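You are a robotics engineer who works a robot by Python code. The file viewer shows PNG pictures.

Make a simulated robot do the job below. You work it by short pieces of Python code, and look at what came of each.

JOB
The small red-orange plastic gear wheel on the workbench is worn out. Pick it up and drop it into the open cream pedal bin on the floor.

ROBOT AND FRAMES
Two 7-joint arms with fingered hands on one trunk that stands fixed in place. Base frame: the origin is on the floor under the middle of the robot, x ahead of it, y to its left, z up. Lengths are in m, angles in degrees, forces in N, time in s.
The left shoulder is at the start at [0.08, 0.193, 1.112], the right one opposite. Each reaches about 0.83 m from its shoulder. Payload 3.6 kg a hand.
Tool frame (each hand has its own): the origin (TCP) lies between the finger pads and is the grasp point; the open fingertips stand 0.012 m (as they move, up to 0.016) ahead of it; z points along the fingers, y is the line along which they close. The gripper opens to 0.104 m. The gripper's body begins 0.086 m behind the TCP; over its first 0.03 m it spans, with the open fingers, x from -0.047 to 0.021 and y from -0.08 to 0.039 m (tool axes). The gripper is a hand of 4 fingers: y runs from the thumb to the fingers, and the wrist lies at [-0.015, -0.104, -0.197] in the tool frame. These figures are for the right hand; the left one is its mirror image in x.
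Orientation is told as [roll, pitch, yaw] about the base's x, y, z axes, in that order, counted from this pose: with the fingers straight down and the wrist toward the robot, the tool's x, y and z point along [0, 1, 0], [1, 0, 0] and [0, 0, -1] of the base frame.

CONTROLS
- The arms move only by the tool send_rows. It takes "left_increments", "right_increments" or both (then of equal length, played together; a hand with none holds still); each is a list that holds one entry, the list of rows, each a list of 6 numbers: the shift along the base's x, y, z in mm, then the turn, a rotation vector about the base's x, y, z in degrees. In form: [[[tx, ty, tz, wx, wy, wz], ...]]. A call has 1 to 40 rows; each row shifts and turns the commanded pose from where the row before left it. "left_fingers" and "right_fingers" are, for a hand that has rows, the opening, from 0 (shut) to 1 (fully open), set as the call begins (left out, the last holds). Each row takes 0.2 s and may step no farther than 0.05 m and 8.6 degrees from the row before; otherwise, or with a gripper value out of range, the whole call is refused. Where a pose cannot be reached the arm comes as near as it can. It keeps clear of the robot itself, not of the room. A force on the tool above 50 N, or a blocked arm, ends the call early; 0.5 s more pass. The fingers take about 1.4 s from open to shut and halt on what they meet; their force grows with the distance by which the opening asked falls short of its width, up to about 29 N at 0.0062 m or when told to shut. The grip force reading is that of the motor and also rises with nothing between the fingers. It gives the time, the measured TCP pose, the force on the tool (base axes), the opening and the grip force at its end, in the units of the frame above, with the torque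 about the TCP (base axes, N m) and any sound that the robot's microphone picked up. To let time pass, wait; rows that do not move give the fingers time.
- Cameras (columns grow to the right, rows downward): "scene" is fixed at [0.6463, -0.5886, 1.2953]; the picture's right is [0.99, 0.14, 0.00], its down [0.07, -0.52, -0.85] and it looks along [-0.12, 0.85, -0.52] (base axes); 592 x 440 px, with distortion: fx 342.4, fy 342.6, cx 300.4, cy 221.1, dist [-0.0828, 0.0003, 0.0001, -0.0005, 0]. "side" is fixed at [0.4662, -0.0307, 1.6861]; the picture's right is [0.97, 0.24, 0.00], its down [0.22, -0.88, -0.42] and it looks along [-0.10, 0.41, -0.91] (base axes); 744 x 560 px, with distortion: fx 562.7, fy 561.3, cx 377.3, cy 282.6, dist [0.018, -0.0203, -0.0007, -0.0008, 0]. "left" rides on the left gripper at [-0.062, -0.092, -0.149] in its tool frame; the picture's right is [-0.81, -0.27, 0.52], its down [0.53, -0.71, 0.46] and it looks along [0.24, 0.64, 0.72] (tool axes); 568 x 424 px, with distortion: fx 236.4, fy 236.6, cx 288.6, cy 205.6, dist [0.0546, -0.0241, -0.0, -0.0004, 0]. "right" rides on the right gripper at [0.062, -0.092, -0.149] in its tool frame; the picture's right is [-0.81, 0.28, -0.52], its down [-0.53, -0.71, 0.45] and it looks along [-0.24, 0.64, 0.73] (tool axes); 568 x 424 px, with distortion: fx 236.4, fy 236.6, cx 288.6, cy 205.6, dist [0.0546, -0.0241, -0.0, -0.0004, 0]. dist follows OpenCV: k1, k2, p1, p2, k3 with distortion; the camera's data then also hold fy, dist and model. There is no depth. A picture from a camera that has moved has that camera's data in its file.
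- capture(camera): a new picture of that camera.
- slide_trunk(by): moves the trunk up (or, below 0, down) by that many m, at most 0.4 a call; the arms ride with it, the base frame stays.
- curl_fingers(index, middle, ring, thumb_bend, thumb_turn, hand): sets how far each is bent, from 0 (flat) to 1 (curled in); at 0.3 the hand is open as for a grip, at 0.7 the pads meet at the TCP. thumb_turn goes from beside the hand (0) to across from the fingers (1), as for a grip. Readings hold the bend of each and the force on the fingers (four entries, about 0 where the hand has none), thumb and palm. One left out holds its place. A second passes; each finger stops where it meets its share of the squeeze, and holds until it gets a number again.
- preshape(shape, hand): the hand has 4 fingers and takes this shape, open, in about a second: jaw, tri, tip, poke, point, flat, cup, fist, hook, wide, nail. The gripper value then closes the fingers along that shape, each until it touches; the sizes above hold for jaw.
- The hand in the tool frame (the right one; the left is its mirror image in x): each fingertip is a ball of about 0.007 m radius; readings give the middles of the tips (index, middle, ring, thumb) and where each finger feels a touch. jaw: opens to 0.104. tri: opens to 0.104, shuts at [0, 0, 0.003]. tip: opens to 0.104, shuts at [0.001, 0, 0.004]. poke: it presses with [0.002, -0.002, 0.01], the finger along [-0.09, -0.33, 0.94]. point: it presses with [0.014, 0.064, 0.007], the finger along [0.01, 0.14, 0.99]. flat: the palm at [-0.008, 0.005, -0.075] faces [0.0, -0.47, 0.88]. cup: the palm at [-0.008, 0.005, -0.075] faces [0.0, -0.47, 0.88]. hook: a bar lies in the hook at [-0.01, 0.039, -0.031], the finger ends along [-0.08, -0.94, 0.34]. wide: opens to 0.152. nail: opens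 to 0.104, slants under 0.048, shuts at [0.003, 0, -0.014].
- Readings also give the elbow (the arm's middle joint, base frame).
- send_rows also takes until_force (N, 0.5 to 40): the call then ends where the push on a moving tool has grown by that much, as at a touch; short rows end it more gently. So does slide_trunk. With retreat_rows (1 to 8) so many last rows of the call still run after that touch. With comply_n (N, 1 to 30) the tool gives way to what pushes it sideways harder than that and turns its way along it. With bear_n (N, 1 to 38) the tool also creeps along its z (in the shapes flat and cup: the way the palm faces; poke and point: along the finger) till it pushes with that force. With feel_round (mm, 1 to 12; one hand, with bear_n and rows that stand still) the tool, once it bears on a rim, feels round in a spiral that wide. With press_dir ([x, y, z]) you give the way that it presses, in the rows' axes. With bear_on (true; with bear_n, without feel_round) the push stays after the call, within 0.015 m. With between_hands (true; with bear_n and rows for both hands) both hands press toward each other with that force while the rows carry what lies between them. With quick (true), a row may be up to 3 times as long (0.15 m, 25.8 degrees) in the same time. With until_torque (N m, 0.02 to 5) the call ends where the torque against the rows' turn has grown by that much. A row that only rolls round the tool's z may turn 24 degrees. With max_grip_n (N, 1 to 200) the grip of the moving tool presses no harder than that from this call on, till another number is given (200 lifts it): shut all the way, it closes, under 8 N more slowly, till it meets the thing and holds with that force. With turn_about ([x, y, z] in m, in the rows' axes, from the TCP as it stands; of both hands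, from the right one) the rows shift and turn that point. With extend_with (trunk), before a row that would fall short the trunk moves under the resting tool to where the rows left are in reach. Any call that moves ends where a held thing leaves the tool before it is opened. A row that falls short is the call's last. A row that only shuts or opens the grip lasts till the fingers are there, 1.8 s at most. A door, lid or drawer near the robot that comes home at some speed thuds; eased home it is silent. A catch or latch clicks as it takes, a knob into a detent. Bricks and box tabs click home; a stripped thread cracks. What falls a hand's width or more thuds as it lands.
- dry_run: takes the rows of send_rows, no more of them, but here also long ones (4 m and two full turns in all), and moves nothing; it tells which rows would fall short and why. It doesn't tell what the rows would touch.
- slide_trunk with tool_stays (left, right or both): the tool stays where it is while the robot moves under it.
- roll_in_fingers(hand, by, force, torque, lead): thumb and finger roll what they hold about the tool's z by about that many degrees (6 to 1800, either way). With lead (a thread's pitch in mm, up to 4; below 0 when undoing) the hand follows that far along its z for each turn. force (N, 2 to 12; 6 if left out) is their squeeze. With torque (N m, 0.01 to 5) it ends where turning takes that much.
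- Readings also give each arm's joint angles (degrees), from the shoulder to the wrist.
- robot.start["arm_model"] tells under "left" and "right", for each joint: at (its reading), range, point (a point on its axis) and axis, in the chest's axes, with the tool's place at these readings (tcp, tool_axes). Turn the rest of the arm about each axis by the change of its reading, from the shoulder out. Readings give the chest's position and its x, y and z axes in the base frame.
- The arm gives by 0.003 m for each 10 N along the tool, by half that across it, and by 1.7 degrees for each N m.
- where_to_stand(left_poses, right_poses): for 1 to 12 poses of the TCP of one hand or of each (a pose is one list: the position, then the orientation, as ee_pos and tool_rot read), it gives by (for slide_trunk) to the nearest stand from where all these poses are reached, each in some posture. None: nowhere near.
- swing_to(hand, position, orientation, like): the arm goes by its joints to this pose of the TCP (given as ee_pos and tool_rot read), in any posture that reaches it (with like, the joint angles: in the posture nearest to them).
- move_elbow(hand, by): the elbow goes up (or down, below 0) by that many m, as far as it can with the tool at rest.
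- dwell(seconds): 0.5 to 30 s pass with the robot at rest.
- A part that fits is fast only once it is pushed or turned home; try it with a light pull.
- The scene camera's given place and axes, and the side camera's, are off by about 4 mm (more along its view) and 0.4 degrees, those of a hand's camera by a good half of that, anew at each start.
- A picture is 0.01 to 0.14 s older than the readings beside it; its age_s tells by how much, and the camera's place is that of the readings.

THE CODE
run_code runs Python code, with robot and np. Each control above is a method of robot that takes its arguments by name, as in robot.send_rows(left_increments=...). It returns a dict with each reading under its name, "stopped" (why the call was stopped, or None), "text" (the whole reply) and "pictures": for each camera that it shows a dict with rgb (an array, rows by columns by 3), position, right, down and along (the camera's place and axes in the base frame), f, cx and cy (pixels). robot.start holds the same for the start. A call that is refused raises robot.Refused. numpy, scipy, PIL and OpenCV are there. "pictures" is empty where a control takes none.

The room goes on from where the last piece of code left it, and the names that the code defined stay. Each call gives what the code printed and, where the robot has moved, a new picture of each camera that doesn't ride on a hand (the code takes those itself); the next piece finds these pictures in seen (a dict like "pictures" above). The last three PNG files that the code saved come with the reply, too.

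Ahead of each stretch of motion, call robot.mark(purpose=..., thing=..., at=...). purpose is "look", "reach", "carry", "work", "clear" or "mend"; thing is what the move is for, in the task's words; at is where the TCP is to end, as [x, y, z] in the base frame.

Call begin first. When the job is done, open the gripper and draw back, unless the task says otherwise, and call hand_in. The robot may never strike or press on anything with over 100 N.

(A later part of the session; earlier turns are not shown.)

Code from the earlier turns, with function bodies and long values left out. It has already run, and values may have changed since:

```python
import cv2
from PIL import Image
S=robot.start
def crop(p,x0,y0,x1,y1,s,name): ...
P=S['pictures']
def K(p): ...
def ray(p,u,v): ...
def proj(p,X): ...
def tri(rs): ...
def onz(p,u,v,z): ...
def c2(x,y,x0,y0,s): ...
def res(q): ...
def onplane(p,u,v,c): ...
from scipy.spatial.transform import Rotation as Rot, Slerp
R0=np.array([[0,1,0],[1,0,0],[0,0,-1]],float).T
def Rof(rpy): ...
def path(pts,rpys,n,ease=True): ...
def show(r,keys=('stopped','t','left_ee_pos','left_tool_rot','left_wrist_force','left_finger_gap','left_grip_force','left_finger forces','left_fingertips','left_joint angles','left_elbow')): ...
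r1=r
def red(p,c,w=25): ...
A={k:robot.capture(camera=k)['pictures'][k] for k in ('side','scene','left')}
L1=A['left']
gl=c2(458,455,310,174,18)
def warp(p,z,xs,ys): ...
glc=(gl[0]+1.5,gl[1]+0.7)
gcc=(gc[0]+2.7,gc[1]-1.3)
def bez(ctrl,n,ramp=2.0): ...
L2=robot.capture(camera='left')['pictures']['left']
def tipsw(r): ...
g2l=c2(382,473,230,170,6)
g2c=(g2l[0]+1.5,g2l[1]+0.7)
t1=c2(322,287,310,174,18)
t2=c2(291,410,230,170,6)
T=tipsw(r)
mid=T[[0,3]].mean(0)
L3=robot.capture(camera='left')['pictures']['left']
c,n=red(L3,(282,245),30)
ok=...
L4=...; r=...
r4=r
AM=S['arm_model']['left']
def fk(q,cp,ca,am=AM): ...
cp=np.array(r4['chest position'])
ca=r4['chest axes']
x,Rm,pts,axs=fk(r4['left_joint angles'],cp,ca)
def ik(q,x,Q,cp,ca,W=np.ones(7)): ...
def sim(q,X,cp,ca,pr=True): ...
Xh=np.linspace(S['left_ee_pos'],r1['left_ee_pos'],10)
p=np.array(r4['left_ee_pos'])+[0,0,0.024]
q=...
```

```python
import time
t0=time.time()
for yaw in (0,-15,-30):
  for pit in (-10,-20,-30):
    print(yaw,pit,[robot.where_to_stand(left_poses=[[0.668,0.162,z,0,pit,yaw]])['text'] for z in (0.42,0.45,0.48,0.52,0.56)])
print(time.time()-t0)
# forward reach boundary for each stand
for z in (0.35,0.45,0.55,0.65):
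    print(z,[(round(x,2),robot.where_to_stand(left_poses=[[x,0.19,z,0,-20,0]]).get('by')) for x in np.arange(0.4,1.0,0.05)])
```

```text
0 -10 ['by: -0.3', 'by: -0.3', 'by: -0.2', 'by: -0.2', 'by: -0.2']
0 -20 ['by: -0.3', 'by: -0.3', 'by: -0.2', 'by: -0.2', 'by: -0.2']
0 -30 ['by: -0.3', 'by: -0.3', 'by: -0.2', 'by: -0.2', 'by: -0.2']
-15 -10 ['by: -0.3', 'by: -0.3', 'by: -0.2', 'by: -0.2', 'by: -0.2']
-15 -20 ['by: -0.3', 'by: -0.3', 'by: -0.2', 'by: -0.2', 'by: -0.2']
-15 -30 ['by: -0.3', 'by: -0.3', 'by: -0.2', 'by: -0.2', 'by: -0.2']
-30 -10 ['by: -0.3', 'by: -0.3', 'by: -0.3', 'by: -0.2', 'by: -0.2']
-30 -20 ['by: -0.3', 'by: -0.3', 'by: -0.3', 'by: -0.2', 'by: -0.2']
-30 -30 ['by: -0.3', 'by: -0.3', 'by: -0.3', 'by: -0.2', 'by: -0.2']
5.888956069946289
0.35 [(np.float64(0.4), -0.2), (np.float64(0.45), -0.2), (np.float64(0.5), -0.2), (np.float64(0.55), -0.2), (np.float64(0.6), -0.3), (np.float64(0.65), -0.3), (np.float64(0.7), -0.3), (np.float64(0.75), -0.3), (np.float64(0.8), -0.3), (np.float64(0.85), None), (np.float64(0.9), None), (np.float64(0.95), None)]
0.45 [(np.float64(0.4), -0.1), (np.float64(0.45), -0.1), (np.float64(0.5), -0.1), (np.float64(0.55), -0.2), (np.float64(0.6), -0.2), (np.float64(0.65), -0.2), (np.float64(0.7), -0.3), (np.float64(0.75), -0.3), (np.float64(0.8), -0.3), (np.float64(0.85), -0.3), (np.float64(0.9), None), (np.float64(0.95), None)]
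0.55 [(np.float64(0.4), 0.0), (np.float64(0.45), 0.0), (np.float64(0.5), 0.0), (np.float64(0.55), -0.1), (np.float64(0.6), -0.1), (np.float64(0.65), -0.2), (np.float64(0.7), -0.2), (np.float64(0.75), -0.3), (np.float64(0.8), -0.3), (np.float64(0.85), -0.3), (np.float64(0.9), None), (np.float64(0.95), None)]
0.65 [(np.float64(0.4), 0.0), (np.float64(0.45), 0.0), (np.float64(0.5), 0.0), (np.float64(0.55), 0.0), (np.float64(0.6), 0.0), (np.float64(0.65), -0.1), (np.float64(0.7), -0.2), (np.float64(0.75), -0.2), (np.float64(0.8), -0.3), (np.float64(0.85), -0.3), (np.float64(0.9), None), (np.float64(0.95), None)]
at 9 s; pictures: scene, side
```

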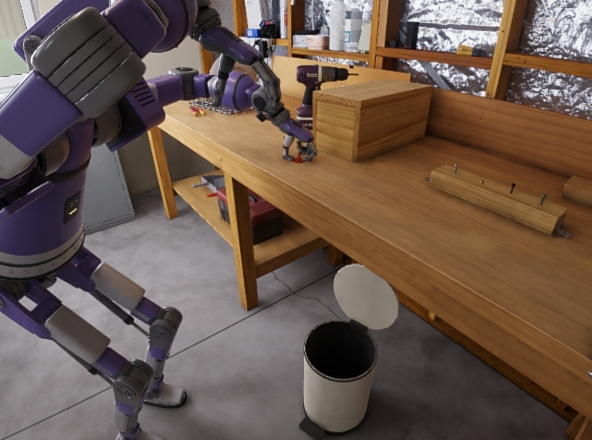

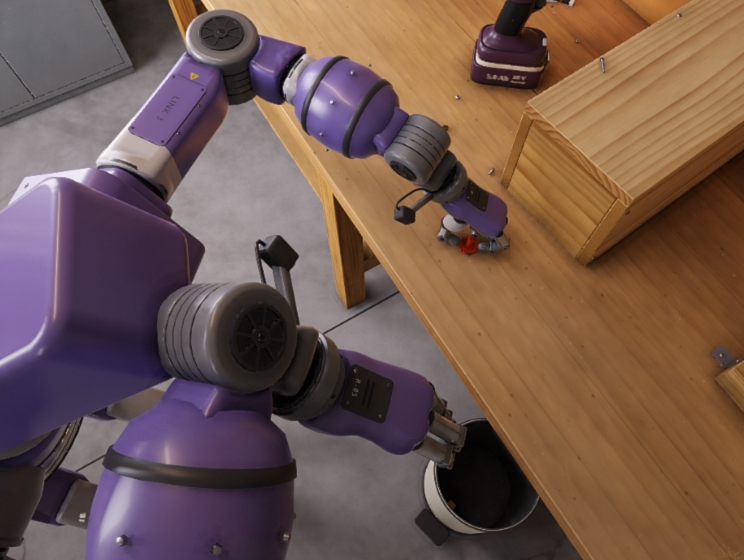

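```python
def slab(p):
    p=np.atleast_2d(p);n=(0.75-p[:,0]-p[:,1])/2**.5
    dz=np.maximum(np.maximum(0.79-p[:,2],p[:,2]-0.90),0)
    return np.hypot(np.maximum(n,0),dz)
hb=np.array([[x,y,z] for x in(-0.024,0.047) for y in(-0.055,0.06) for z in(-0.02,-0.07,-0.129)])
def clear(q,cp,ca):
    p,Rm,pts,axs=fk(q,cp,ca);u=np.linspace(0,1,7)[:,None]
    seg=lambda a,b:pts[a]*(1-u)+pts[b]*u
    return dict(up=slab(seg(1,3)).min()-0.06,fore=min(slab(seg(3,4)).min()-0.055,slab(seg(4,5)).min()-0.06),wr=slab(seg(5,6)).min()-0.055,hand=slab(p+hb@Rm.T).min()),pts
def run(q,X,cps,pr=False):
    out=[]
    for x,c in zip(X,cps):
        q,pts,e=ik(q,x[:3],Rof(x[3:]),c,ca);cl,pts=clear(q,c,ca);out.append((cl,q.copy(),e,x))
        if pr: print(np.round(x,2),np.round(q).astype(int),'elb',np.round(pts[3],2),{k:round(float(v),3) for k,v in cl.items()},'%.3f'%e)
    return q,out
def plan(mid,low,end,d,fwd=0.02,pr=False,n=16):
    rows,X=bez([[*p,0,0,0],[p[0],p[1],1.0,0,0,0],[*mid[:2],1.03,*mid[3:]],mid,[*mid[:2],0.85,*mid[3:]],low],n)
    q,o1=run(r4['left_joint angles'],X,[cp]*len(X),pr)
    u=np.linspace(0,1,5)[1:]
    X2=[np.array(low)-[0,0,d*a,0,0,0] for a in u];cps=[cp+[fwd*a,0,-d*a] for a in u]
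    q,o2=run(q,X2,cps,pr)
    X3=np.linspace(X2[-1],end,7)[1:]
    q,o3=run(q,X3,[cps[-1]]*6,pr)
    return o1,o2,o3
for mid,low,end in [([0.38,0.18,0.95,0,0,-35],[0.38,0.16,0.66,0,-10,-15],[0.668,0.162,0.45,0,-20,0]),
                    ([0.38,0.18,0.95,0,0,-35],[0.36,0.2,0.66,15,-20,0],[0.668,0.162,0.45,20,-25,10])]:
    plan(mid,low,end,0.18,pr=True);print()
```

```text
0.5  1.12] {'up': 0.182, 'fore': 0.184, 'wr': 0.172, 'hand': 0.094} 0.000
[ 4.600e-01  3.300e-01  9.800e-01  0.000e+00 -1.000e-02 -1.338e+01] [-22  92  67 122  84 -66  23] elb [0.11 0.5  1.12] {'up': 0.182, 'fore': 0.187, 'wr': 0.18, 'hand': 0.102} 0.000
[  0.44   0.3    0.98   0.    -0.04 -18.14] [-21  92  67 128  85 -66  24] elb [0.11 0.5  1.12] {'up': 0.183, 'fore': 0.188, 'wr': 0.183, 'hand': 0.103} 0.000
[  0.43   0.26   0.98   0.    -0.1  -22.76] [-22  92  67 133  85 -65  26] elb [0.12 0.5  1.13] {'up': 0.184, 'fore': 0.189, 'wr': 0.183, 'hand': 0.098} 0.000
[  0.41   0.23   0.96   0.    -0.24 -26.86] [-23  94  66 138  82 -62  29] elb [0.12 0.5  1.13] {'up': 0.185, 'fore': 0.19, 'wr': 0.177, 'hand': 0.084} 0.000
[  0.4    0.21   0.94   0.    -0.56 -29.7 ] [-26  95  63 143  76 -58  33] elb [0.13 0.5  1.13] {'up': 0.184, 'fore': 0.184, 'wr': 0.164, 'hand': 0.072} 0.000
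[  0.39   0.19   0.9    0.    -1.11 -30.78] [-31  97  59 146  65 -53  40] elb [0.14 0.5  1.13] {'up': 0.179, 'fore': 0.17, 'wr': 0.145, 'hand': 0.066} 0.000
[  0.38   0.18   0.87   0.    -1.9  -30.34] [-38  99  55 146  51 -49  48] elb [0.15 0.5  1.12] {'up': 0.173, 'fore': 0.151, 'wr': 0.125, 'hand': 0.07} 0.000
[  0.38   0.18   0.83   0.    -2.91 -28.85] [-46 102  52 146  35 -47  59] elb [0.17 0.49 1.11] {'up': 0.163, 'fore': 0.128, 'wr': 0.109, 'hand': 0.074} 0.000
[  0.38   0.17   0.79   0.    -4.14 -26.62] [-55 106  51 143  18 -47  72] elb [0.19 0.49 1.1 ] {'up': 0.147, 'fore': 0.105, 'wr': 0.101, 'hand': 0.076} 0.000
[  0.38   0.17   0.75   0.    -5.57 -23.83] [-65 110  52 140   4 -49  83] elb [0.2  0.48 1.08] {'up': 0.126, 'fore': 0.082, 'wr': 0.104, 'hand': 0.078} 0.000
[  0.38   0.17   0.72   0.    -7.21 -20.58] [-74 115  53 135  -8 -52  93] elb [0.22 0.47 1.05] {'up': 0.1, 'fore': 0.058, 'wr': 0.113, 'hand': 0.081} 0.000
[  0.38   0.16   0.68   0.    -9.03 -16.95] [-83 120  54 129 -17 -57 102] elb [0.23 0.45 1.02] {'up': 0.072, 'fore': 0.039, 'wr': 0.123, 'hand': 0.087} 0.000
[  0.38   0.16   0.66   0.   -10.   -15.  ] [-87 122  55 126 -20 -59 106] elb [0.24 0.44 1.01] {'up': 0.059, 'fore': 0.034, 'wr': 0.129, 'hand': 0.089} 0.000
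[  0.38   0.16   0.62   0.   -10.   -15.  ] [-87 122  55 126 -21 -59 106] elb [0.24 0.44 0.96] {'up': 0.018, 'fore': 0.017, 'wr': 0.132, 'hand': 0.097} 0.000
[  0.38   0.16   0.57   0.   -10.   -15.  ] [-88 122  55 127 -22 -60 106] elb [0.24 0.44 0.92] {'up': -0.012, 'fore': -0.007, 'wr': 0.146, 'hand': 0.122} 0.000
[  0.38   0.16   0.52   0.   -10.   -15.  ] [-88 122  55 128 -23 -61 106] elb [0.24 0.44 0.87] {'up': -0.017, 'fore': -0.012, 'wr': 0.167, 'hand': 0.156} 0.000
[  0.38   0.16   0.48   0.   -10.   -15.  ] [-89 122  54 128 -23 -61 106] elb [0.25 0.45 0.82] {'up': -0.02, 'fore': -0.015, 'wr': 0.189, 'hand': 0.194} 0.000
[  0.43   0.16   0.48   0.   -11.67 -12.5 ] [-87 125  57 121 -19 -59 108] elb [0.27 0.43 0.82] {'up': -0.024, 'fore': -0.019, 'wr': 0.173, 'hand': 0.186} 0.000
[  0.48   0.16   0.47   0.   -13.33 -10.  ] [-85 129  60 114 -16 -56 110] elb [0.28 0.42 0.82] {'up': -0.026, 'fore': -0.021, 'wr': 0.16, 'hand': 0.182} 0.000
[  0.52   0.16   0.46   0.   -15.    -7.5 ] [-85 133  62 105 -14 -53 112] elb [0.3  0.4  0.82] {'up': -0.026, 'fore': -0.021, 'wr': 0.15, 'hand': 0.185} 0.000
[  0.57   0.16   0.46   0.   -16.67  -5.  ] [-84 138  64  96 -12 -50 113] elb [0.32 0.38 0.81] {'up': -0.023, 'fore': -0.018, 'wr': 0.144, 'hand': 0.189} 0.000
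[  0.62   0.16   0.46   0.   -18.33  -2.5 ] [-85 143  66  84 -10 -46 114] elb [0.33 0.36 0.8 ] {'up': -0.016, 'fore': -0.013, 'wr': 0.141, 'hand': 0.194} 0.000
[  0.67   0.16   0.45   0.   -20.     0.  ] [-85 150  68  71  -8 -41 116] elb [0.35 0.33 0.79] {'up': -0.004, 'fore': -0.002, 'wr': 0.142, 'hand': 0.198} 0.000

[0.51 0.42 0.92 0.   0.   0.  ] [-29  94  60 105  78 -54  23] elb [0.13 0.5  1.12] {'up': 0.178, 'fore': 0.154, 'wr': 0.115, 'hand': 0.037} 0.000
[ 0.51  0.42  0.93  0.   -0.   -0.67] [-28  94  62 106  79 -57  23] elb [0.12 0.5  1.12] {'up': 0.179, 'fore': 0.168, 'wr': 0.133, 'hand': 0.055} 0.000
[ 0.5   0.39  0.96  0.   -0.   -4.22] [-25  93  64 111  81 -61  22] elb [0.12 0.5  1.12] {'up': 0.181, 'fore': 0.177, 'wr': 0.158, 'hand': 0.079} 0.000
[ 0.48  0.36  0.97  0.   -0.01 -8.64] [-23  92  66 116  83 -64  22] elb [0.12 0.5  1.12] {'up': 0.182, 'fore': 0.184, 'wr': 0.172, 'hand': 0.094} 0.000
[  0.46   0.33   0.98   0.02  -0.02 -13.31] [-22  92  67 122  84 -66  23] elb [0.11 0.5  1.12] {'up': 0.182, 'fore': 0.187, 'wr': 0.18, 'hand': 0.102} 0.000
[  0.44   0.3    0.98   0.05  -0.07 -18.02] [-21  92  67 128  85 -66  24] elb [0.11 0.5  1.12] {'up': 0.183, 'fore': 0.188, 'wr': 0.183, 'hand': 0.103} 0.000
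[  0.43   0.26   0.98   0.14  -0.19 -22.56] [-22  92  67 133  85 -65  26] elb [0.12 0.5  1.13] {'up': 0.184, 'fore': 0.189, 'wr': 0.183, 'hand': 0.098} 0.000
[  0.41   0.23   0.96   0.36  -0.49 -26.46] [-23  93  66 139  82 -62  29] elb [0.12 0.5  1.13] {'up': 0.184, 'fore': 0.189, 'wr': 0.178, 'hand': 0.085} 0.000
[  0.39   0.21   0.94   0.84  -1.13 -28.86] [-26  94  63 144  74 -58  35] elb [0.13 0.5  1.13] {'up': 0.182, 'fore': 0.183, 'wr': 0.165, 'hand': 0.072} 0.000
[  0.39   0.2    0.9    1.68  -2.24 -29.1 ] [-32  96  59 148  60 -55  43] elb [0.13 0.5  1.12] {'up': 0.177, 'fore': 0.169, 'wr': 0.147, 'hand': 0.065} 0.000
[  0.38   0.19   0.87   2.88  -3.84 -27.43] [-39  97  54 150  42 -53  54] elb [0.14 0.5  1.12] {'up': 0.17, 'fore': 0.151, 'wr': 0.131, 'hand': 0.067} 0.000
[  0.38   0.19   0.83   4.41  -5.88 -24.38] [-48 101  50 150  21 -54  68] elb [0.16 0.49 1.11] {'up': 0.158, 'fore': 0.13, 'wr': 0.121, 'hand': 0.069} 0.000
[  0.37   0.19   0.79   6.26  -8.34 -20.3 ] [-58 106  47 148   2 -60  82] elb [0.19 0.49 1.09] {'up': 0.139, 'fore': 0.105, 'wr': 0.122, 'hand': 0.07} 0.000
[  0.37   0.19   0.75   8.41 -11.21 -15.36] [-69 113  47 144 -13 -71  94] elb [0.22 0.47 1.06] {'up': 0.11, 'fore': 0.077, 'wr': 0.135, 'hand': 0.07} 0.000
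[  0.37   0.19   0.72  10.84 -14.46  -9.7 ] [-80 122  47 139 -21 -83 103] elb [0.24 0.45 1.03] {'up': 0.074, 'fore': 0.055, 'wr': 0.153, 'hand': 0.077} 0.000
[  0.36   0.2    0.68  13.55 -18.07  -3.38] [-90 130  49 130 -24 -94 110] elb [0.25 0.42 0.98] {'up': 0.04, 'fore': 0.041, 'wr': 0.172, 'hand': 0.093} 0.000
[  0.36   0.2    0.66  15.   -20.     0.  ] [-94 134  51 125 -24 -99 113] elb [0.26 0.4  0.96] {'up': 0.029, 'fore': 0.034, 'wr': 0.182, 'hand': 0.101} 0.000
[  0.36   0.2    0.62  15.   -20.     0.  ] [ -95  134   50  126  -25 -100  113] elb [0.26 0.4  0.91] {'up': 0.005, 'fore': 0.01, 'wr': 0.188, 'hand': 0.122} 0.000
[  0.36   0.2    0.57  15.   -20.     0.  ] [ -95  134   50  126  -26 -101  113] elb [0.26 0.4  0.87] {'up': 0.001, 'fore': 0.006, 'wr': 0.202, 'hand': 0.139} 0.000
[  0.36   0.2    0.52  15.   -20.     0.  ] [ -96  134   50  127  -26 -101  113] elb [0.27 0.4  0.82] {'up': -0.002, 'fore': 0.003, 'wr': 0.223, 'hand': 0.166} 0.000
[  0.36   0.2    0.48  15.   -20.     0.  ] [ -96  134   49  127  -27 -102  113] elb [0.27 0.4  0.77] {'up': -0.002, 'fore': 0.003, 'wr': 0.249, 'hand': 0.2} 0.000
[  0.41   0.19   0.48  15.83 -20.83   1.67] [-93 137  54 121 -20 -98 112] elb [0.29 0.39 0.78] {'up': -0.006, 'fore': -0.001, 'wr': 0.233, 'hand': 0.189} 0.000
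[  0.46   0.19   0.47  16.67 -21.67   3.33] [-91 141  58 113 -14 -94 111] elb [0.31 0.37 0.78] {'up': -0.007, 'fore': -0.002, 'wr': 0.22, 'hand': 0.181} 0.000
[  0.51   0.18   0.46  17.5  -22.5    5.  ] [-90 145  62 103  -9 -89 110] elb [0.32 0.35 0.78] {'up': -0.003, 'fore': 0.002, 'wr': 0.208, 'hand': 0.178} 0.000
[  0.57   0.17   0.46  18.33 -23.33   6.67] [-89 150  65  92  -5 -84 108] elb [0.34 0.32 0.78] {'up': 0.005, 'fore': 0.01, 'wr': 0.199, 'hand': 0.18} 0.000
[  0.62   0.17   0.46  19.17 -24.17   8.33] [-88 157  67  78  -2 -78 106] elb [0.35 0.29 0.77] {'up': 0.02, 'fore': 0.025, 'wr': 0.192, 'hand': 0.185} 0.000
[  0.67   0.16   0.45  20.   -25.    10.  ] [-89 165  69  59   1 -70 104] elb [0.36 0.25 0.76] {'up': 0.047, 'fore': 0.052, 'wr': 0.187, 'hand': 0.19} 0.000
at 9 s; pictures: none, as the robot has not moved
```

```python
np.set_printoptions(suppress=True,linewidth=200)
def swivel(q,x,dz,cp,pr=False):
    q=np.array(q,float);_,_,pts,_=fk(q,cp,ca);z0=pts[3,2];k=0
    while pts[3,2]>z0+dz and k<200:
        p_,Rm,pts,axs=fk(q,cp,ca);J=np.r_[np.cross(axs,p_-pts).T,axs.T]
        nv=np.linalg.svd(J)[2][-1]
        if fk(q+nv*0.5,cp,ca)[2][3,2]>pts[3,2]: nv=-nv
        q,pts,e=ik(q+nv*2,x[:3],Rof(x[3:]),cp,ca);k+=1
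        if pr and k%6==0: print('  sw',np.round(q).astype(int),np.round(pts[3],2),{a:round(float(v),3) for a,v in clear(q,cp,ca)[0].items()})
    return q
def plan2(mid,dz,low,end,d,fwd=0.03,pr=True):
    rows,X=bez([[*p,0,0,0],[p[0],p[1],0.99,0,0,0],[mid[0],mid[1],1.04,*mid[3:]],mid],9)
    q,o1=run(r4['left_joint angles'],X[-10:],[cp]*len(X),False); print('mid',np.round(q),o1[-1][0],max(o[1][3] for o in o1))
    q=swivel(q,np.array(mid,float),dz,cp,pr)
    if low is not None:
        X=np.linspace(mid,low,5);q,_=run(q,X,[cp]*5,pr)
    else: low=mid
    u=np.linspace(0,1,4)[1:]
    X2=[np.array(low)-[0,0,d*a,0,0,0] for a in u];cps=[cp+[fwd*a,0,-d*a] for a in u]
    q,o2=run(q,X2,cps,pr)
    s=X2[-1]
    _,X3=bez([s,[s[0],s[1],end[2]+0.05,*((s[3:]+np.array(end[3:]))/2)],end],8)
    q,o3=run(q,X3[1:],[cps[-1]]*8,pr)
plan2([0.41,0.19,0.92,0,0,-30],-0.2,None,[0.668,0.162,0.45,0,-20,-10],0.18);print()
plan2([0.42,0.18,0.92,0,-15,-30],-0.2,None,[0.668,0.162,0.45,0,-20,-10],0.18)
```

```text
mid [-30. 102.  61. 141.  70. -54.  39.] {'up': np.float64(0.18990185781743948), 'fore': np.float64(0.1827315724859699), 'wr': np.float64(0.15030608509610605), 'hand': np.float64(0.060341775911320346)} 140.89222244206812
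  sw [-38 101  70 141  70 -56  38] [0.16 0.49 1.13] {'up': 0.181, 'fore': 0.177, 'wr': 0.15, 'hand': 0.06}
  sw [-46 101  79 141  70 -58  38] [0.16 0.49 1.12] {'up': 0.173, 'fore': 0.171, 'wr': 0.15, 'hand': 0.06}
  sw [-54 100  87 141  70 -59  37] [0.16 0.49 1.12] {'up': 0.166, 'fore': 0.166, 'wr': 0.15, 'hand': 0.06}
  sw [-63 100  96 141  70 -61  37] [0.16 0.49 1.11] {'up': 0.158, 'fore': 0.161, 'wr': 0.15, 'hand': 0.06}
  sw [-71 101 105 141  70 -62  36] [0.16 0.49 1.1 ] {'up': 0.151, 'fore': 0.156, 'wr': 0.15, 'hand': 0.06}
  sw [-79 101 114 141  70 -64  35] [0.16 0.49 1.09] {'up': 0.143, 'fore': 0.148, 'wr': 0.15, 'hand': 0.06}
  sw [-87 102 122 141  69 -66  34] [0.16 0.49 1.08] {'up': 0.134, 'fore': 0.139, 'wr': 0.15, 'hand': 0.06}
  sw [-95 103 131 141  69 -68  34] [0.16 0.49 1.07] {'up': 0.124, 'fore': 0.129, 'wr': 0.15, 'hand': 0.06}
  sw [-102  105  139  141   69  -70   33] [0.17 0.49 1.06] {'up': 0.112, 'fore': 0.117, 'wr': 0.15, 'hand': 0.06}
  sw [-109  108  148  141   68  -74   31] [0.17 0.48 1.04] {'up': 0.097, 'fore': 0.102, 'wr': 0.15, 'hand': 0.06}
  sw [-116  112  156  141   68  -78   29] [0.17 0.48 1.02] {'up': 0.079, 'fore': 0.084, 'wr': 0.15, 'hand': 0.06}
  sw [-121  117  163  141   66  -84   27] [0.17 0.46 0.99] {'up': 0.06, 'fore': 0.065, 'wr': 0.15, 'hand': 0.06}
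  sw [-124  124  169  141   65  -91   24] [0.18 0.45 0.96] {'up': 0.046, 'fore': 0.051, 'wr': 0.15, 'hand': 0.06}
[  0.41   0.19   0.86   0.     0.   -30.  ] [-127  128  174  143   64  -95   22] elb [0.19 0.44 0.88] {'up': 0.031, 'fore': 0.028, 'wr': 0.103, 'hand': 0.045} 0.000
[  0.41   0.19   0.8    0.     0.   -30.  ] [-129  127  175  145   64  -95   23] elb [0.19 0.44 0.82] {'up': 0.026, 'fore': 0.018, 'wr': 0.067, 'hand': 0.045} 0.000
[  0.41   0.19   0.74   0.     0.   -30.  ] [-131  127  177  147   65  -95   24] elb [0.19 0.44 0.76] {'up': 0.027, 'fore': 0.015, 'wr': 0.055, 'hand': 0.045} 0.000
[  0.41   0.19   0.71   0.    -1.31 -28.69] [-140  128  178  147   57  -90   22] elb [0.16 0.44 0.75] {'up': 0.054, 'fore': 0.032, 'wr': 0.057, 'hand': 0.044} 0.000
[  0.42   0.19   0.65   0.    -4.13 -25.87] [-153  132  177  144   43  -78   17] elb [0.12 0.42 0.72] {'up': 0.105, 'fore': 0.064, 'wr': 0.057, 'hand': 0.039} 0.000
[  0.44   0.19   0.59   0.    -7.19 -22.81] [-158  138  172  136   32  -67   13] elb [0.09 0.4  0.7 ] {'up': 0.145, 'fore': 0.061, 'wr': 0.063, 'hand': 0.067} 0.000
[  0.48   0.18   0.54   0.   -10.35 -19.65] [-157  145  168  125   25  -57   11] elb [0.1  0.37 0.67] {'up': 0.173, 'fore': 0.07, 'wr': 0.075, 'hand': 0.11} 0.000
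[  0.53   0.18   0.5    0.   -13.41 -16.59] [-152  151  165  112   20  -49    9] elb [0.12 0.34 0.65] {'up': 0.183, 'fore': 0.089, 'wr': 0.094, 'hand': 0.147} 0.000
[  0.58   0.17   0.48   0.   -16.25 -13.75] [-144  157  163   97   17  -41    8] elb [0.16 0.31 0.64] {'up': 0.184, 'fore': 0.108, 'wr': 0.113, 'hand': 0.174} 0.000
[  0.64   0.17   0.46   0.   -18.81 -11.19] [-135  163  161   81   15  -33    7] elb [0.2  0.28 0.64] {'up': 0.175, 'fore': 0.125, 'wr': 0.13, 'hand': 0.192} 0.000
[  0.67   0.16   0.45   0.   -20.   -10.  ] [-130  166  161   72   14  -29    6] elb [0.23 0.26 0.65] {'up': 0.167, 'fore': 0.132, 'wr': 0.137, 'hand': 0.198} 0.000

mid [-33.  94.  57. 146.  48. -42.  48.] {'up': np.float64(0.17309459886946818), 'fore': np.float64(0.15960568613266357), 'wr': np.float64(0.13659796208950165), 'hand': np.float64(0.07227254831631162)} 145.98168263529826
  sw [-42  94  66 146  49 -42  47] [0.13 0.5  1.11] {'up': 0.17, 'fore': 0.158, 'wr': 0.137, 'hand': 0.072}
  sw [-50  93  74 146  49 -43  46] [0.13 0.5  1.11] {'up': 0.168, 'fore': 0.156, 'wr': 0.137, 'hand': 0.072}
  sw [-58  93  83 146  49 -43  46] [0.13 0.5  1.11] {'up': 0.165, 'fore': 0.154, 'wr': 0.137, 'hand': 0.072}
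  sw [-67  93  91 146  49 -44  45] [0.13 0.5  1.11] {'up': 0.163, 'fore': 0.152, 'wr': 0.137, 'hand': 0.072}
  sw [-75  93 100 146  50 -44  45] [0.12 0.5  1.1 ] {'up': 0.161, 'fore': 0.151, 'wr': 0.137, 'hand': 0.072}
  sw [-84  94 108 146  50 -44  44] [0.12 0.5  1.1 ] {'up': 0.158, 'fore': 0.149, 'wr': 0.137, 'hand': 0.072}
  sw [-92  94 117 146  50 -45  44] [0.12 0.5  1.1 ] {'up': 0.156, 'fore': 0.147, 'wr': 0.137, 'hand': 0.072}
  sw [-100   94  126  146   50  -45   43] [0.12 0.5  1.09] {'up': 0.153, 'fore': 0.145, 'wr': 0.137, 'hand': 0.072}
  sw [-108   95  134  146   51  -46   42] [0.12 0.5  1.09] {'up': 0.149, 'fore': 0.143, 'wr': 0.137, 'hand': 0.072}
  sw [-117   95  143  146   51  -47   41] [0.12 0.5  1.08] {'up': 0.144, 'fore': 0.139, 'wr': 0.137, 'hand': 0.072}
  sw [-125   97  151  146   52  -48   40] [0.12 0.5  1.08] {'up': 0.137, 'fore': 0.135, 'wr': 0.137, 'hand': 0.072}
  sw [-132   99  160  146   53  -50   38] [0.12 0.5  1.06] {'up': 0.127, 'fore': 0.127, 'wr': 0.137, 'hand': 0.072}
  sw [-138  103  168  146   54  -54   34] [0.12 0.49 1.04] {'up': 0.11, 'fore': 0.115, 'wr': 0.137, 'hand': 0.072}
  sw [-142  109  174  146   55  -60   30] [0.12 0.49 1.01] {'up': 0.09, 'fore': 0.095, 'wr': 0.137, 'hand': 0.072}
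  sw [-143  117  178  146   56  -66   25] [0.12 0.47 0.97] {'up': 0.075, 'fore': 0.08, 'wr': 0.137, 'hand': 0.072}
  sw [-143  125  181  146   56  -73   20] [0.12 0.45 0.94] {'up': 0.072, 'fore': 0.075, 'wr': 0.137, 'hand': 0.072}
[  0.42   0.18   0.86   0.   -15.   -30.  ] [-145  130  185  148   56  -78   17] elb [0.13 0.43 0.86] {'up': 0.074, 'fore': 0.054, 'wr': 0.094, 'hand': 0.047} 0.000
[  0.42   0.18   0.8    0.   -15.   -30.  ] [-148  130  188  150   56  -78   17] elb [0.13 0.43 0.8 ] {'up': 0.072, 'fore': 0.053, 'wr': 0.068, 'hand': 0.047} 0.000
[  0.42   0.18   0.74   0.   -15.   -30.  ] [-150  130  190  152   57  -78   18] elb [0.13 0.44 0.74] {'up': 0.082, 'fore': 0.053, 'wr': 0.065, 'hand': 0.049} 0.000
[  0.42   0.18   0.71   0.   -15.32 -28.71] [-157  133  189  151   50  -74   14] elb [0.1  0.42 0.72] {'up': 0.113, 'fore': 0.073, 'wr': 0.067, 'hand': 0.049} 0.000
[  0.43   0.18   0.65   0.   -16.01 -25.95] [-165  140  183  146   38  -65    9] elb [0.07 0.4  0.7 ] {'up': 0.163, 'fore': 0.076, 'wr': 0.067, 'hand': 0.048} 0.000
[  0.45   0.18   0.59   0.   -16.76 -22.94] [-166  146  177  136   29  -56    5] elb [0.06 0.37 0.68] {'up': 0.194, 'fore': 0.076, 'wr': 0.078, 'hand': 0.065} 0.000
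[  0.48   0.18   0.54   0.   -17.55 -19.8 ] [-162  151  173  125   24  -49    3] elb [0.07 0.34 0.66] {'up': 0.208, 'fore': 0.088, 'wr': 0.093, 'hand': 0.105} 0.000
[  0.53   0.17   0.5    0.   -18.32 -16.71] [-155  157  169  112   20  -44    2] elb [0.1  0.31 0.64] {'up': 0.21, 'fore': 0.103, 'wr': 0.108, 'hand': 0.144} 0.000
[  0.58   0.17   0.48   0.   -19.04 -13.83] [-147  162  167   97   18  -38    1] elb [0.14 0.28 0.63] {'up': 0.203, 'fore': 0.117, 'wr': 0.122, 'hand': 0.172} 0.000
[  0.64   0.16   0.46   0.   -19.7  -11.22] [-137  166  166   81   16  -33    0] elb [0.2  0.26 0.64] {'up': 0.189, 'fore': 0.127, 'wr': 0.132, 'hand': 0.192} 0.000
[  0.67   0.16   0.45   0.   -20.   -10.  ] [-131  169  166   72   15  -29   -1] elb [0.22 0.25 0.65] {'up': 0.178, 'fore': 0.132, 'wr': 0.137, 'hand': 0.198} 0.000
at 9 s; pictures: none, as the robot has not moved
```

```python
def ony(p_,u,v,y):
    o,d=ray(p_,u,v);return np.round(o+d*(y-o[1])/d[1],2)
print('knees',ony(P['scene'],165,322,0.13),ony(P['scene'],135,380,-0.13),'pelvis',ony(P['scene'],75,262,-0.05),'belly',ony(P['scene'],88,180,0),'chest',ony(P['scene'],150,120,0))
def plan3(ctrl,end,d,fwd=0.03,n=16,dz=0):
    rows,X=bez([[*p,0,0,0]]+ctrl,n)
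    q,o1=run(r4['left_joint angles'],X[::2],[cp]*len(X),True)
    low=X[-1]
    if dz: q=swivel(q,low,dz,cp,True)
    u=np.linspace(0,1,3)[1:]
    X2=[np.array(low)-[0,0,d*a,0,0,0] for a in u];cps=[cp+[fwd*a,0,-d*a] for a in u]
    q,o2=run(q,X2,cps,True)
    s=X2[-1]
    _,X3=bez([s,[(s[0]+end[0])/2,(s[1]+end[1])/2,end[2]+0.03,*((s[3:]+np.array(end[3:]))/2)],end],6)
    q,o3=run(q,X3[1:],[cps[-1]]*8,True)
    print(robot.dry_run(left_increments=[[[0,0,24,0,0,0]]+rows])['text'].split('\n')[0]);print()
plan3([[p[0],p[1],1.0,0,0,0],[0.33,0.33,1.02,0,0,-45],[0.30,0.27,0.98,0,0,-50],[0.29,0.27,0.85,0,0,-45],[0.30,0.27,0.68,0,-10,-35]],[0.668,0.162,0.45,0,-20,-10],0.18)
plan3([[p[0],p[1],1.0,0,0,0],[0.33,0.33,1.02,0,-5,-45],[0.30,0.27,0.98,0,-15,-50],[0.30,0.26,0.85,0,-25,-45],[0.33,0.26,0.72,0,-35,-35]],[0.668,0.162,0.45,0,-25,-10],0.18)
```

```text
knees [0.08 0.13 0.41] [ 0.14 -0.13  0.48] pelvis [ 0.03 -0.05  0.8 ] belly [0.1 0.  1. ] chest [0.28 0.   1.13]
[0.51 0.42 0.92 0.   0.   0.  ] [-29  94  60 105  78 -54  23] elb [0.13 0.5  1.12] {'up': 0.178, 'fore': 0.154, 'wr': 0.115, 'hand': 0.037} 0.000
[ 0.49  0.41  0.96  0.   -0.   -5.87] [-24  90  65 109  83 -62  16] elb [0.11 0.5  1.12] {'up': 0.178, 'fore': 0.173, 'wr': 0.158, 'hand': 0.08} 0.000
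[  0.43   0.38   0.98   0.    -0.02 -19.57] [-20  82  69 119  92 -70   3] elb [0.07 0.5  1.09] {'up': 0.169, 'fore': 0.172, 'wr': 0.182, 'hand': 0.103} 0.000
[  0.37   0.34   0.98   0.    -0.14 -32.75] [-19  75  71 130  99 -74  -6] elb [0.04 0.5  1.07] {'up': 0.164, 'fore': 0.165, 'wr': 0.178, 'hand': 0.098} 0.000
[  0.33   0.3    0.94   0.    -0.67 -41.52] [-21  66  68 140  98 -72 -13] elb [0.   0.49 1.04] {'up': 0.171, 'fore': 0.156, 'wr': 0.152, 'hand': 0.07} 0.000
[  0.3    0.28   0.88   0.    -2.   -43.43] [-26  59  57 145  88 -63 -18] elb [-0.03  0.47  1.02] {'up': 0.192, 'fore': 0.139, 'wr': 0.109, 'hand': 0.069} 0.000
[  0.3    0.27   0.8    0.    -4.16 -41.48] [-29  55  41 142  76 -50 -22] elb [-0.05  0.46  1.01] {'up': 0.209, 'fore': 0.092, 'wr': 0.074, 'hand': 0.077} 0.000
[  0.3    0.27   0.73   0.    -7.15 -38.02] [-26  52  24 134  67 -37 -26] elb [-0.06  0.45  0.99] {'up': 0.213, 'fore': 0.07, 'wr': 0.07, 'hand': 0.076} 0.000
[  0.3    0.27   0.68   0.   -10.   -35.  ] [-20  50  13 125  66 -27 -32] elb [-0.06  0.43  0.97] {'up': 0.215, 'fore': 0.076, 'wr': 0.074, 'hand': 0.075} 0.000
[  0.3    0.27   0.59   0.   -10.   -35.  ] [-24  49  14 126  67 -26 -34] elb [-0.06  0.43  0.89] {'up': 0.204, 'fore': 0.078, 'wr': 0.083, 'hand': 0.097} 0.000
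[  0.3    0.27   0.5    0.   -10.   -35.  ] [-28  49  15 127  68 -24 -36] elb [-0.05  0.43  0.81] {'up': 0.201, 'fore': 0.118, 'wr': 0.123, 'hand': 0.17} 0.000
[  0.34   0.26   0.5    0.   -11.   -32.49] [-17  45  11 126  60 -29 -28] elb [-0.04  0.42  0.77] {'up': 0.203, 'fore': 0.113, 'wr': 0.118, 'hand': 0.166} 0.000
[  0.41   0.24   0.49   0.   -13.01 -27.48] [  2  37   2 120  48 -37 -20] elb [0.01 0.38 0.7 ] {'up': 0.21, 'fore': 0.108, 'wr': 0.113, 'hand': 0.165} 0.000
[  0.48   0.22   0.48   0.   -15.01 -22.48] [ 17  28  -3 111  38 -41 -15] elb [0.06 0.34 0.66] {'up': 0.212, 'fore': 0.109, 'wr': 0.114, 'hand': 0.172} 0.000
[  0.56   0.19   0.47   0.   -17.01 -17.48] [ 30  19  -7  98  30 -40 -13] elb [0.12 0.29 0.63] {'up': 0.209, 'fore': 0.115, 'wr': 0.12, 'hand': 0.182} 0.000
[  0.63   0.17   0.46   0.   -19.   -12.49] [ 41  11  -7  82  21 -35 -12] elb [0.19 0.25 0.63] {'up': 0.202, 'fore': 0.125, 'wr': 0.13, 'hand': 0.193} 0.000
[  0.67   0.16   0.45   0.   -20.   -10.  ] [ 48   6  -7  72  17 -31 -11] elb [0.22 0.22 0.64] {'up': 0.194, 'fore': 0.132, 'wr': 0.137, 'hand': 0.198} 0.000
left hand would fall short: row 11 (row 11: joint 4 at its end (1 is at the shoulder); short by 0.024 m and 1.0 degrees; another posture of the arm reaches the last pose; with extend_with the robot looks for a place from which the rows are in reach)

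[0.51 0.42 0.92 0.   0.   0.  ] [-29  94  60 105  78 -54  23] elb [0.13 0.5  1.12] {'up': 0.178, 'fore': 0.154, 'wr': 0.115, 'hand': 0.037} 0.000
[ 0.49  0.41  0.96  0.   -0.73 -5.21] [-25  90  64 109  83 -61  16] elb [0.11 0.5  1.12] {'up': 0.177, 'fore': 0.171, 'wr': 0.155, 'hand': 0.077} 0.000
[  0.44   0.38   0.98   0.    -3.24 -17.81] [-21  81  69 119  90 -66   4] elb [0.07 0.5  1.09] {'up': 0.168, 'fore': 0.167, 'wr': 0.176, 'hand': 0.099} 0.000
[  0.38   0.34   0.98   0.    -7.26 -30.41] [-19  71  71 129  98 -68  -8] elb [0.02 0.5  1.05] {'up': 0.165, 'fore': 0.157, 'wr': 0.171, 'hand': 0.095} 0.000
[  0.34   0.31   0.95   0.   -13.1  -40.03] [-19  58  68 138 103 -65 -21] elb [-0.03  0.47  1.01] {'up': 0.183, 'fore': 0.151, 'wr': 0.144, 'hand': 0.069} 0.000
[  0.32   0.28   0.9    0.   -19.81 -43.46] [-21  46  57 141 102 -58 -37] elb [-0.07  0.43  0.98] {'up': 0.227, 'fore': 0.119, 'wr': 0.099, 'hand': 0.064} 0.000
[  0.31   0.27   0.83   0.   -25.87 -42.06] [-21  36  42 137  99 -50 -53] elb [-0.1   0.39  0.95] {'up': 0.267, 'fore': 0.073, 'wr': 0.065, 'hand': 0.072} 0.000
[  0.32   0.26   0.77   0.   -31.23 -38.46] [-16  28  31 127 101 -46 -70] elb [-0.11  0.35  0.91] {'up': 0.297, 'fore': 0.066, 'wr': 0.065, 'hand': 0.068} 0.000
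[  0.33   0.26   0.72   0.   -35.   -35.  ] [-11  21  26 117 105 -46 -83] elb [-0.1   0.32  0.88] {'up': 0.308, 'fore': 0.073, 'wr': 0.069, 'hand': 0.063} 0.000
[  0.33   0.26   0.63   0.   -35.   -35.  ] [-14  20  27 118 106 -47 -85] elb [-0.09  0.31  0.8 ] {'up': 0.287, 'fore': 0.085, 'wr': 0.09, 'hand': 0.074} 0.000
[  0.33   0.26   0.54   0.   -35.   -35.  ] [-16  18  28 119 108 -48 -88] elb [-0.09  0.3   0.72] {'up': 0.26, 'fore': 0.139, 'wr': 0.144, 'hand': 0.131} 0.000
[  0.36   0.25   0.53   0.   -34.02 -32.55] [-11  20  23 118 101 -42 -82] elb [-0.07  0.31  0.7 ] {'up': 0.26, 'fore': 0.14, 'wr': 0.145, 'hand': 0.133} 0.000
[  0.43   0.23   0.51   0.   -32.04 -27.61] [  0  22  12 114  83 -32 -65] elb [-0.02  0.31  0.67] {'up': 0.258, 'fore': 0.141, 'wr': 0.146, 'hand': 0.144} 0.000
[  0.5    0.21   0.49   0.   -30.05 -22.63] [ 13  18   5 106  62 -30 -48] elb [0.04 0.29 0.64] {'up': 0.247, 'fore': 0.143, 'wr': 0.148, 'hand': 0.16} 0.000
[  0.57   0.19   0.47   0.   -28.04 -17.6 ] [ 26   9   4  96  46 -32 -41] elb [0.11 0.24 0.62] {'up': 0.241, 'fore': 0.145, 'wr': 0.15, 'hand': 0.177} 0.000
[  0.63   0.17   0.46   0.   -26.02 -12.54] [ 39   1   5  81  33 -30 -37] elb [0.17 0.2  0.63] {'up': 0.23, 'fore': 0.147, 'wr': 0.152, 'hand': 0.191} 0.000
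[  0.67   0.16   0.45   0.   -25.   -10.  ] [ 46  -3   7  72  27 -28 -35] elb [0.21 0.18 0.64] {'up': 0.22, 'fore': 0.148, 'wr': 0.153, 'hand': 0.198} 0.000
every row is in reach
at 9 s; pictures: scene, side
```

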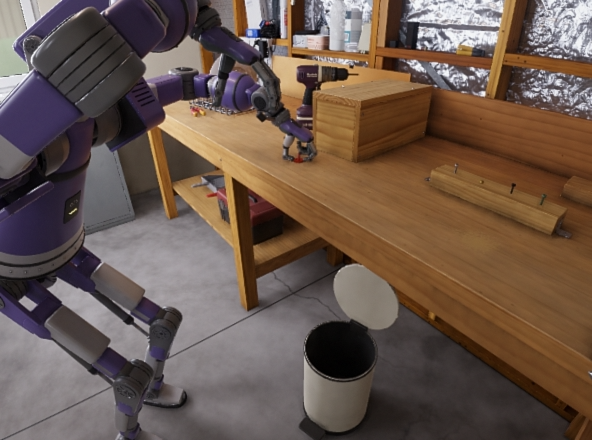

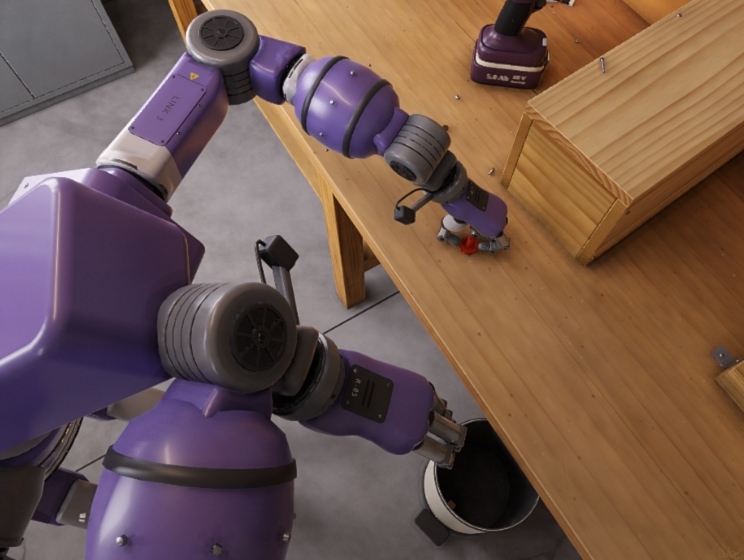

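```python
robot.mark(purpose='carry',thing='red-orange gear wheel',at=[0.668,0.162,0.45])
r=robot.send_rows(left_increments=[[[0,0,8,0,0,0]]*3+[[-1,-1,12,0,0,0]]]); show(r); print(r.get('left_touch')); r5=r
L5=robot.capture(camera='left')['pictures']['left']; crop(L5,230,170,380,320,6,'a.png')
crop(robot.capture(camera='scene')['pictures']['scene'],265,115,335,175,13,'b.png')
p=np.array(r['left_ee_pos'])
ctrl=[[*p,0,0,0],[p[0]-0.02,p[1]-0.01,0.985,0,0,0],[0.34,0.34,1.0,0,-6,-45],[0.30,0.275,0.98,0,-17,-50],[0.305,0.265,0.86,0,-24,-45],[0.33,0.255,0.70,0,-24,-35]]
rowsA,XA=bez(ctrl,15,3.0)
q,o=run(r['left_joint angles'],XA,[cp]*len(XA),True)
print(np.round(rowsA,1)); print(robot.dry_run(left_increments=[rowsA])['text'])
```

```text
stopped None
t 9.9
left_ee_pos [0.5115, 0.4224, 0.9278]
left_tool_rot [0.0, 0.0, -0.1]
left_wrist_force [0.0, -0.3, 0.5]
left_finger_gap 0.0253
left_grip_force 5.2
left_finger forces [5.0, 0.0, 0.0, 0.0, 5.3, 0.0]
left_fingertips [[-0.0021, 0.0152, -0.0139], [0.0093, -0.0022, -0.057], [0.025, -0.0051, -0.064], [-0.0025, -0.0254, -0.0142]]
left_joint angles [-27.6, 93.4, 60.5, 106.1, 78.1, -55.7, 23.3]
left_elbow [0.1224, 0.5002, 1.1222]
[[-0.002, 0.0113, -0.0087], None, None, [-0.0032, -0.0201, -0.0079]]
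[0.51 0.42 0.93 0.   0.   0.  ] [-28  94  60 105  79 -56  23] elb [0.12 0.5  1.12] {'up': 0.179, 'fore': 0.164, 'wr': 0.126, 'hand': 0.048} 0.000
[ 0.51  0.42  0.94  0.   -0.09 -0.65] [-26  93  62 107  79 -58  22] elb [0.12 0.5  1.12] {'up': 0.179, 'fore': 0.168, 'wr': 0.137, 'hand': 0.058} 0.000
[ 0.49  0.41  0.95  0.   -0.69 -4.27] [-24  89  63 110  81 -61  18] elb [0.1  0.5  1.11] {'up': 0.176, 'fore': 0.169, 'wr': 0.151, 'hand': 0.073} 0.000
[  0.46   0.39   0.97   0.    -2.17 -11.69] [-22  84  66 116  85 -64  10] elb [0.08 0.51 1.1 ] {'up': 0.17, 'fore': 0.165, 'wr': 0.163, 'hand': 0.086} 0.000
[  0.43   0.37   0.97   0.    -4.19 -19.66] [-20  78  68 122  90 -66   2] elb [0.05 0.5  1.08] {'up': 0.165, 'fore': 0.16, 'wr': 0.167, 'hand': 0.09} 0.000
[  0.39   0.35   0.97   0.    -6.72 -27.48] [-19  71  70 128  96 -67  -6] elb [0.03 0.5  1.06] {'up': 0.165, 'fore': 0.154, 'wr': 0.164, 'hand': 0.088} 0.000
[  0.37   0.33   0.97   0.    -9.78 -34.53] [-19  65  70 133 100 -67 -15] elb [0.   0.49 1.04] {'up': 0.17, 'fore': 0.15, 'wr': 0.155, 'hand': 0.077} 0.000
[  0.34   0.31   0.95   0.   -13.23 -39.92] [-19  58  67 137 103 -65 -23] elb [-0.03  0.47  1.01] {'up': 0.184, 'fore': 0.148, 'wr': 0.137, 'hand': 0.062} 0.000
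[  0.32   0.29   0.92   0.   -16.52 -42.82] [-20  51  62 140 103 -61 -31] elb [-0.05  0.45  0.99] {'up': 0.206, 'fore': 0.137, 'wr': 0.114, 'hand': 0.055} 0.000
[  0.32   0.28   0.89   0.   -19.17 -43.47] [-21  46  54 141 100 -57 -38] elb [-0.07  0.43  0.98] {'up': 0.227, 'fore': 0.109, 'wr': 0.089, 'hand': 0.064} 0.000
[  0.32   0.27   0.85   0.   -21.12 -42.74] [-22  42  46 139  96 -52 -44] elb [-0.09  0.42  0.97] {'up': 0.244, 'fore': 0.084, 'wr': 0.07, 'hand': 0.068} 0.000
[  0.32   0.26   0.81   0.   -22.47 -41.27] [-21  39  38 136  93 -48 -50] elb [-0.09  0.4   0.95] {'up': 0.256, 'fore': 0.068, 'wr': 0.061, 'hand': 0.07} 0.000
[  0.32   0.26   0.77   0.   -23.35 -39.38] [-19  36  30 132  91 -44 -55] elb [-0.09  0.39  0.94] {'up': 0.265, 'fore': 0.063, 'wr': 0.062, 'hand': 0.069} 0.000
[  0.32   0.26   0.74   0.   -23.84 -37.26] [-16  33  24 127  89 -40 -59] elb [-0.09  0.37  0.92] {'up': 0.272, 'fore': 0.067, 'wr': 0.066, 'hand': 0.067} 0.000
[  0.33   0.26   0.71   0.   -23.98 -35.77] [-14  31  20 123  88 -39 -62] elb [-0.09  0.36  0.91] {'up': 0.276, 'fore': 0.071, 'wr': 0.068, 'hand': 0.067} 0.000
[  0.33   0.26   0.7    0.   -24.   -35.  ] [-12  30  19 121  88 -38 -64] elb [-0.09  0.36  0.9 ] {'up': 0.279, 'fore': 0.072, 'wr': 0.069, 'hand': 0.066} 0.000
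[[ -5.9  -2.9  10.6  -0.   -0.1  -0.7]
 [-17.5  -8.9  15.4  -0.   -0.6  -3.6]
 [-30.6 -16.8  13.8  -0.2  -1.5  -7.4]
 [-31.7 -19.1   6.7  -0.5  -1.9  -8. ]
 [-31.3 -20.9   0.2  -1.   -2.3  -7.8]
 [-29.3 -22.1  -7.8  -1.6  -2.6  -7. ]
 [-24.4 -21.7 -18.3  -2.1  -2.7  -5.4]
 [-16.1 -18.2 -28.5  -2.2  -2.5  -2.9]
 [ -7.7 -12.9 -34.4  -1.8  -1.9  -0.7]
 [ -2.   -8.6 -36.6  -1.3  -1.4   0.7]
 [  1.4  -5.8 -37.2  -0.9  -1.    1.5]
 [  3.4  -4.  -37.3  -0.6  -0.7   1.9]
 [  4.6  -3.  -37.3  -0.3  -0.4   2.1]
 [  3.6  -1.7 -24.8  -0.1  -0.1   1.5]
 [  1.9  -0.8 -12.4  -0.   -0.    0.8]]
every row is in reach
left fingertips at the last pose, as now bent (base frame): [[0.336, 0.247, 0.719], [0.314, 0.276, 0.75], [0.32, 0.292, 0.756], [0.306, 0.269, 0.702]]
at 10 s; pictures: scene, side, a.png, b.png
```

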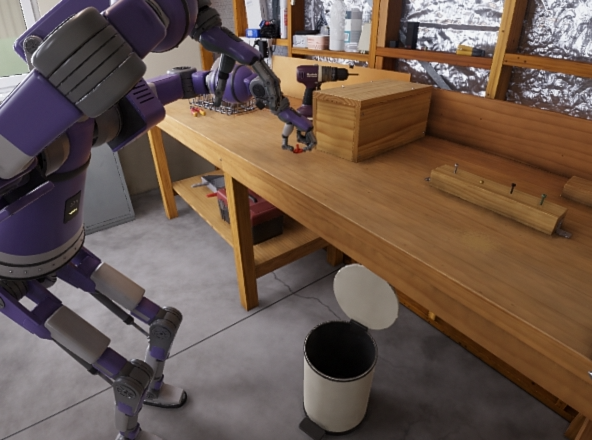

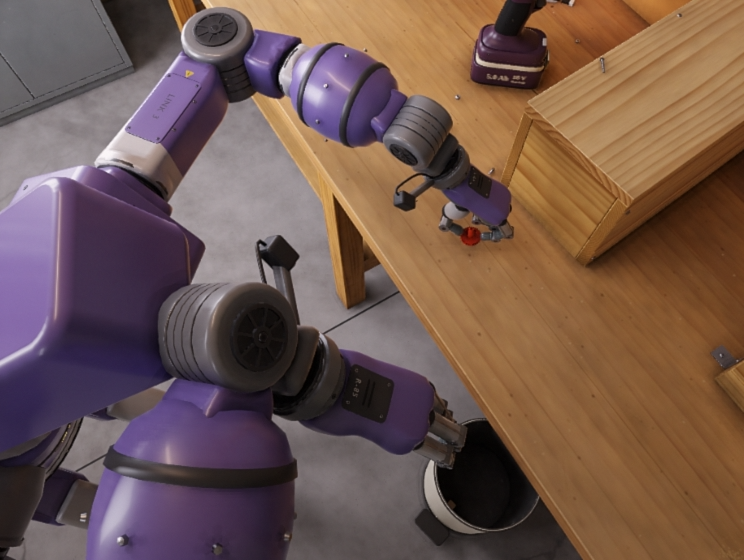

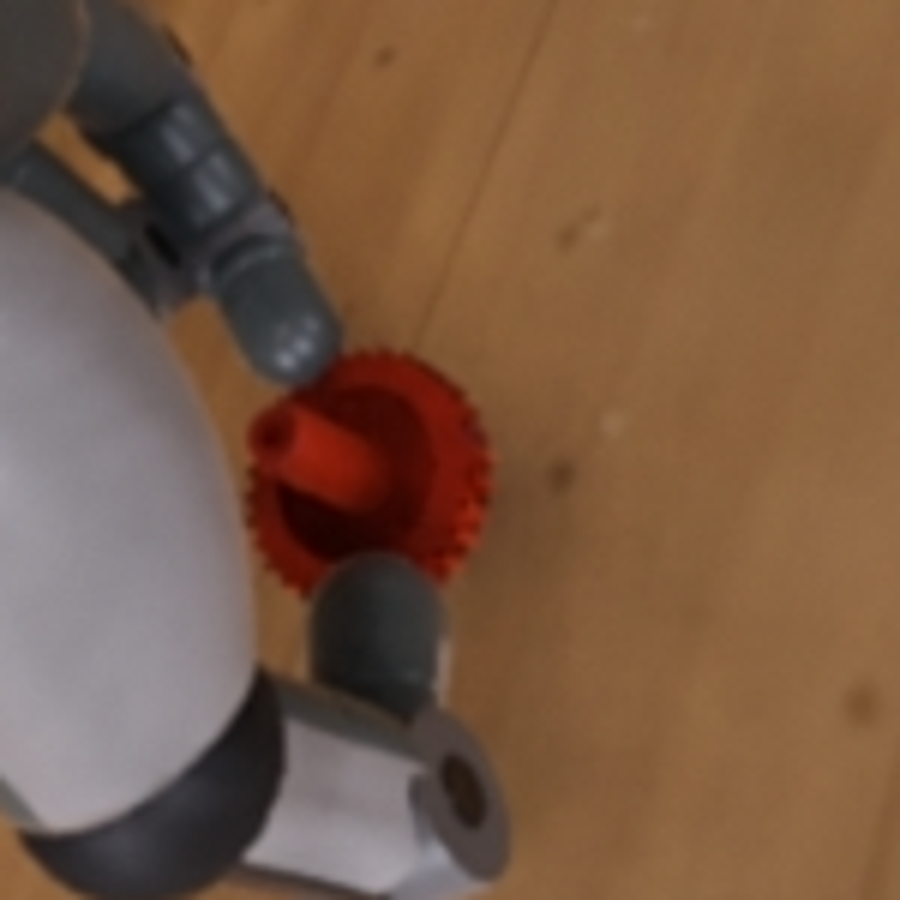

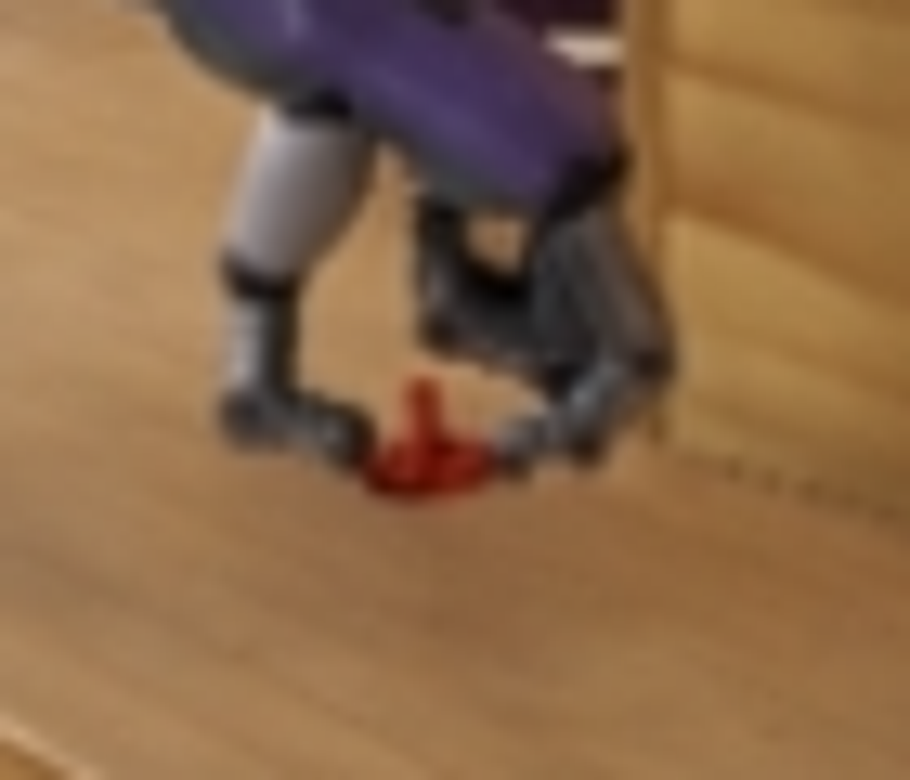

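```python
c=robot.capture(camera='left');print(c.get('t'),c.get('left_finger_gap'),c.get('left_touch'))
L6=c['pictures']['left']
print(red(L4,(290,248),30),red(L5,(290,248),30),red(L6,(290,248),30))
ims=[cv2.resize(x['rgb'][215:285,258:328],None,fx=7,fy=7,interpolation=cv2.INTER_CUBIC) for x in (L4,L5,L6)]
Image.fromarray(np.hstack(ims)).save('a.png')
crop(robot.capture(camera='side')['pictures']['side'],435,205,525,265,10,'b.png')
crop(robot.capture(camera='right')['pictures']['right'],0,0,284,212,3,'c.png')
```

```text
None None None
(array([288.15711948, 247.49099836]), np.int64(1222)) (array([290.89732528, 247.88093184]), np.int64(1159)) (array([290.89750215, 247.85701981]), np.int64(1161))
at 10 s; pictures: a.png, b.png, c.png
```

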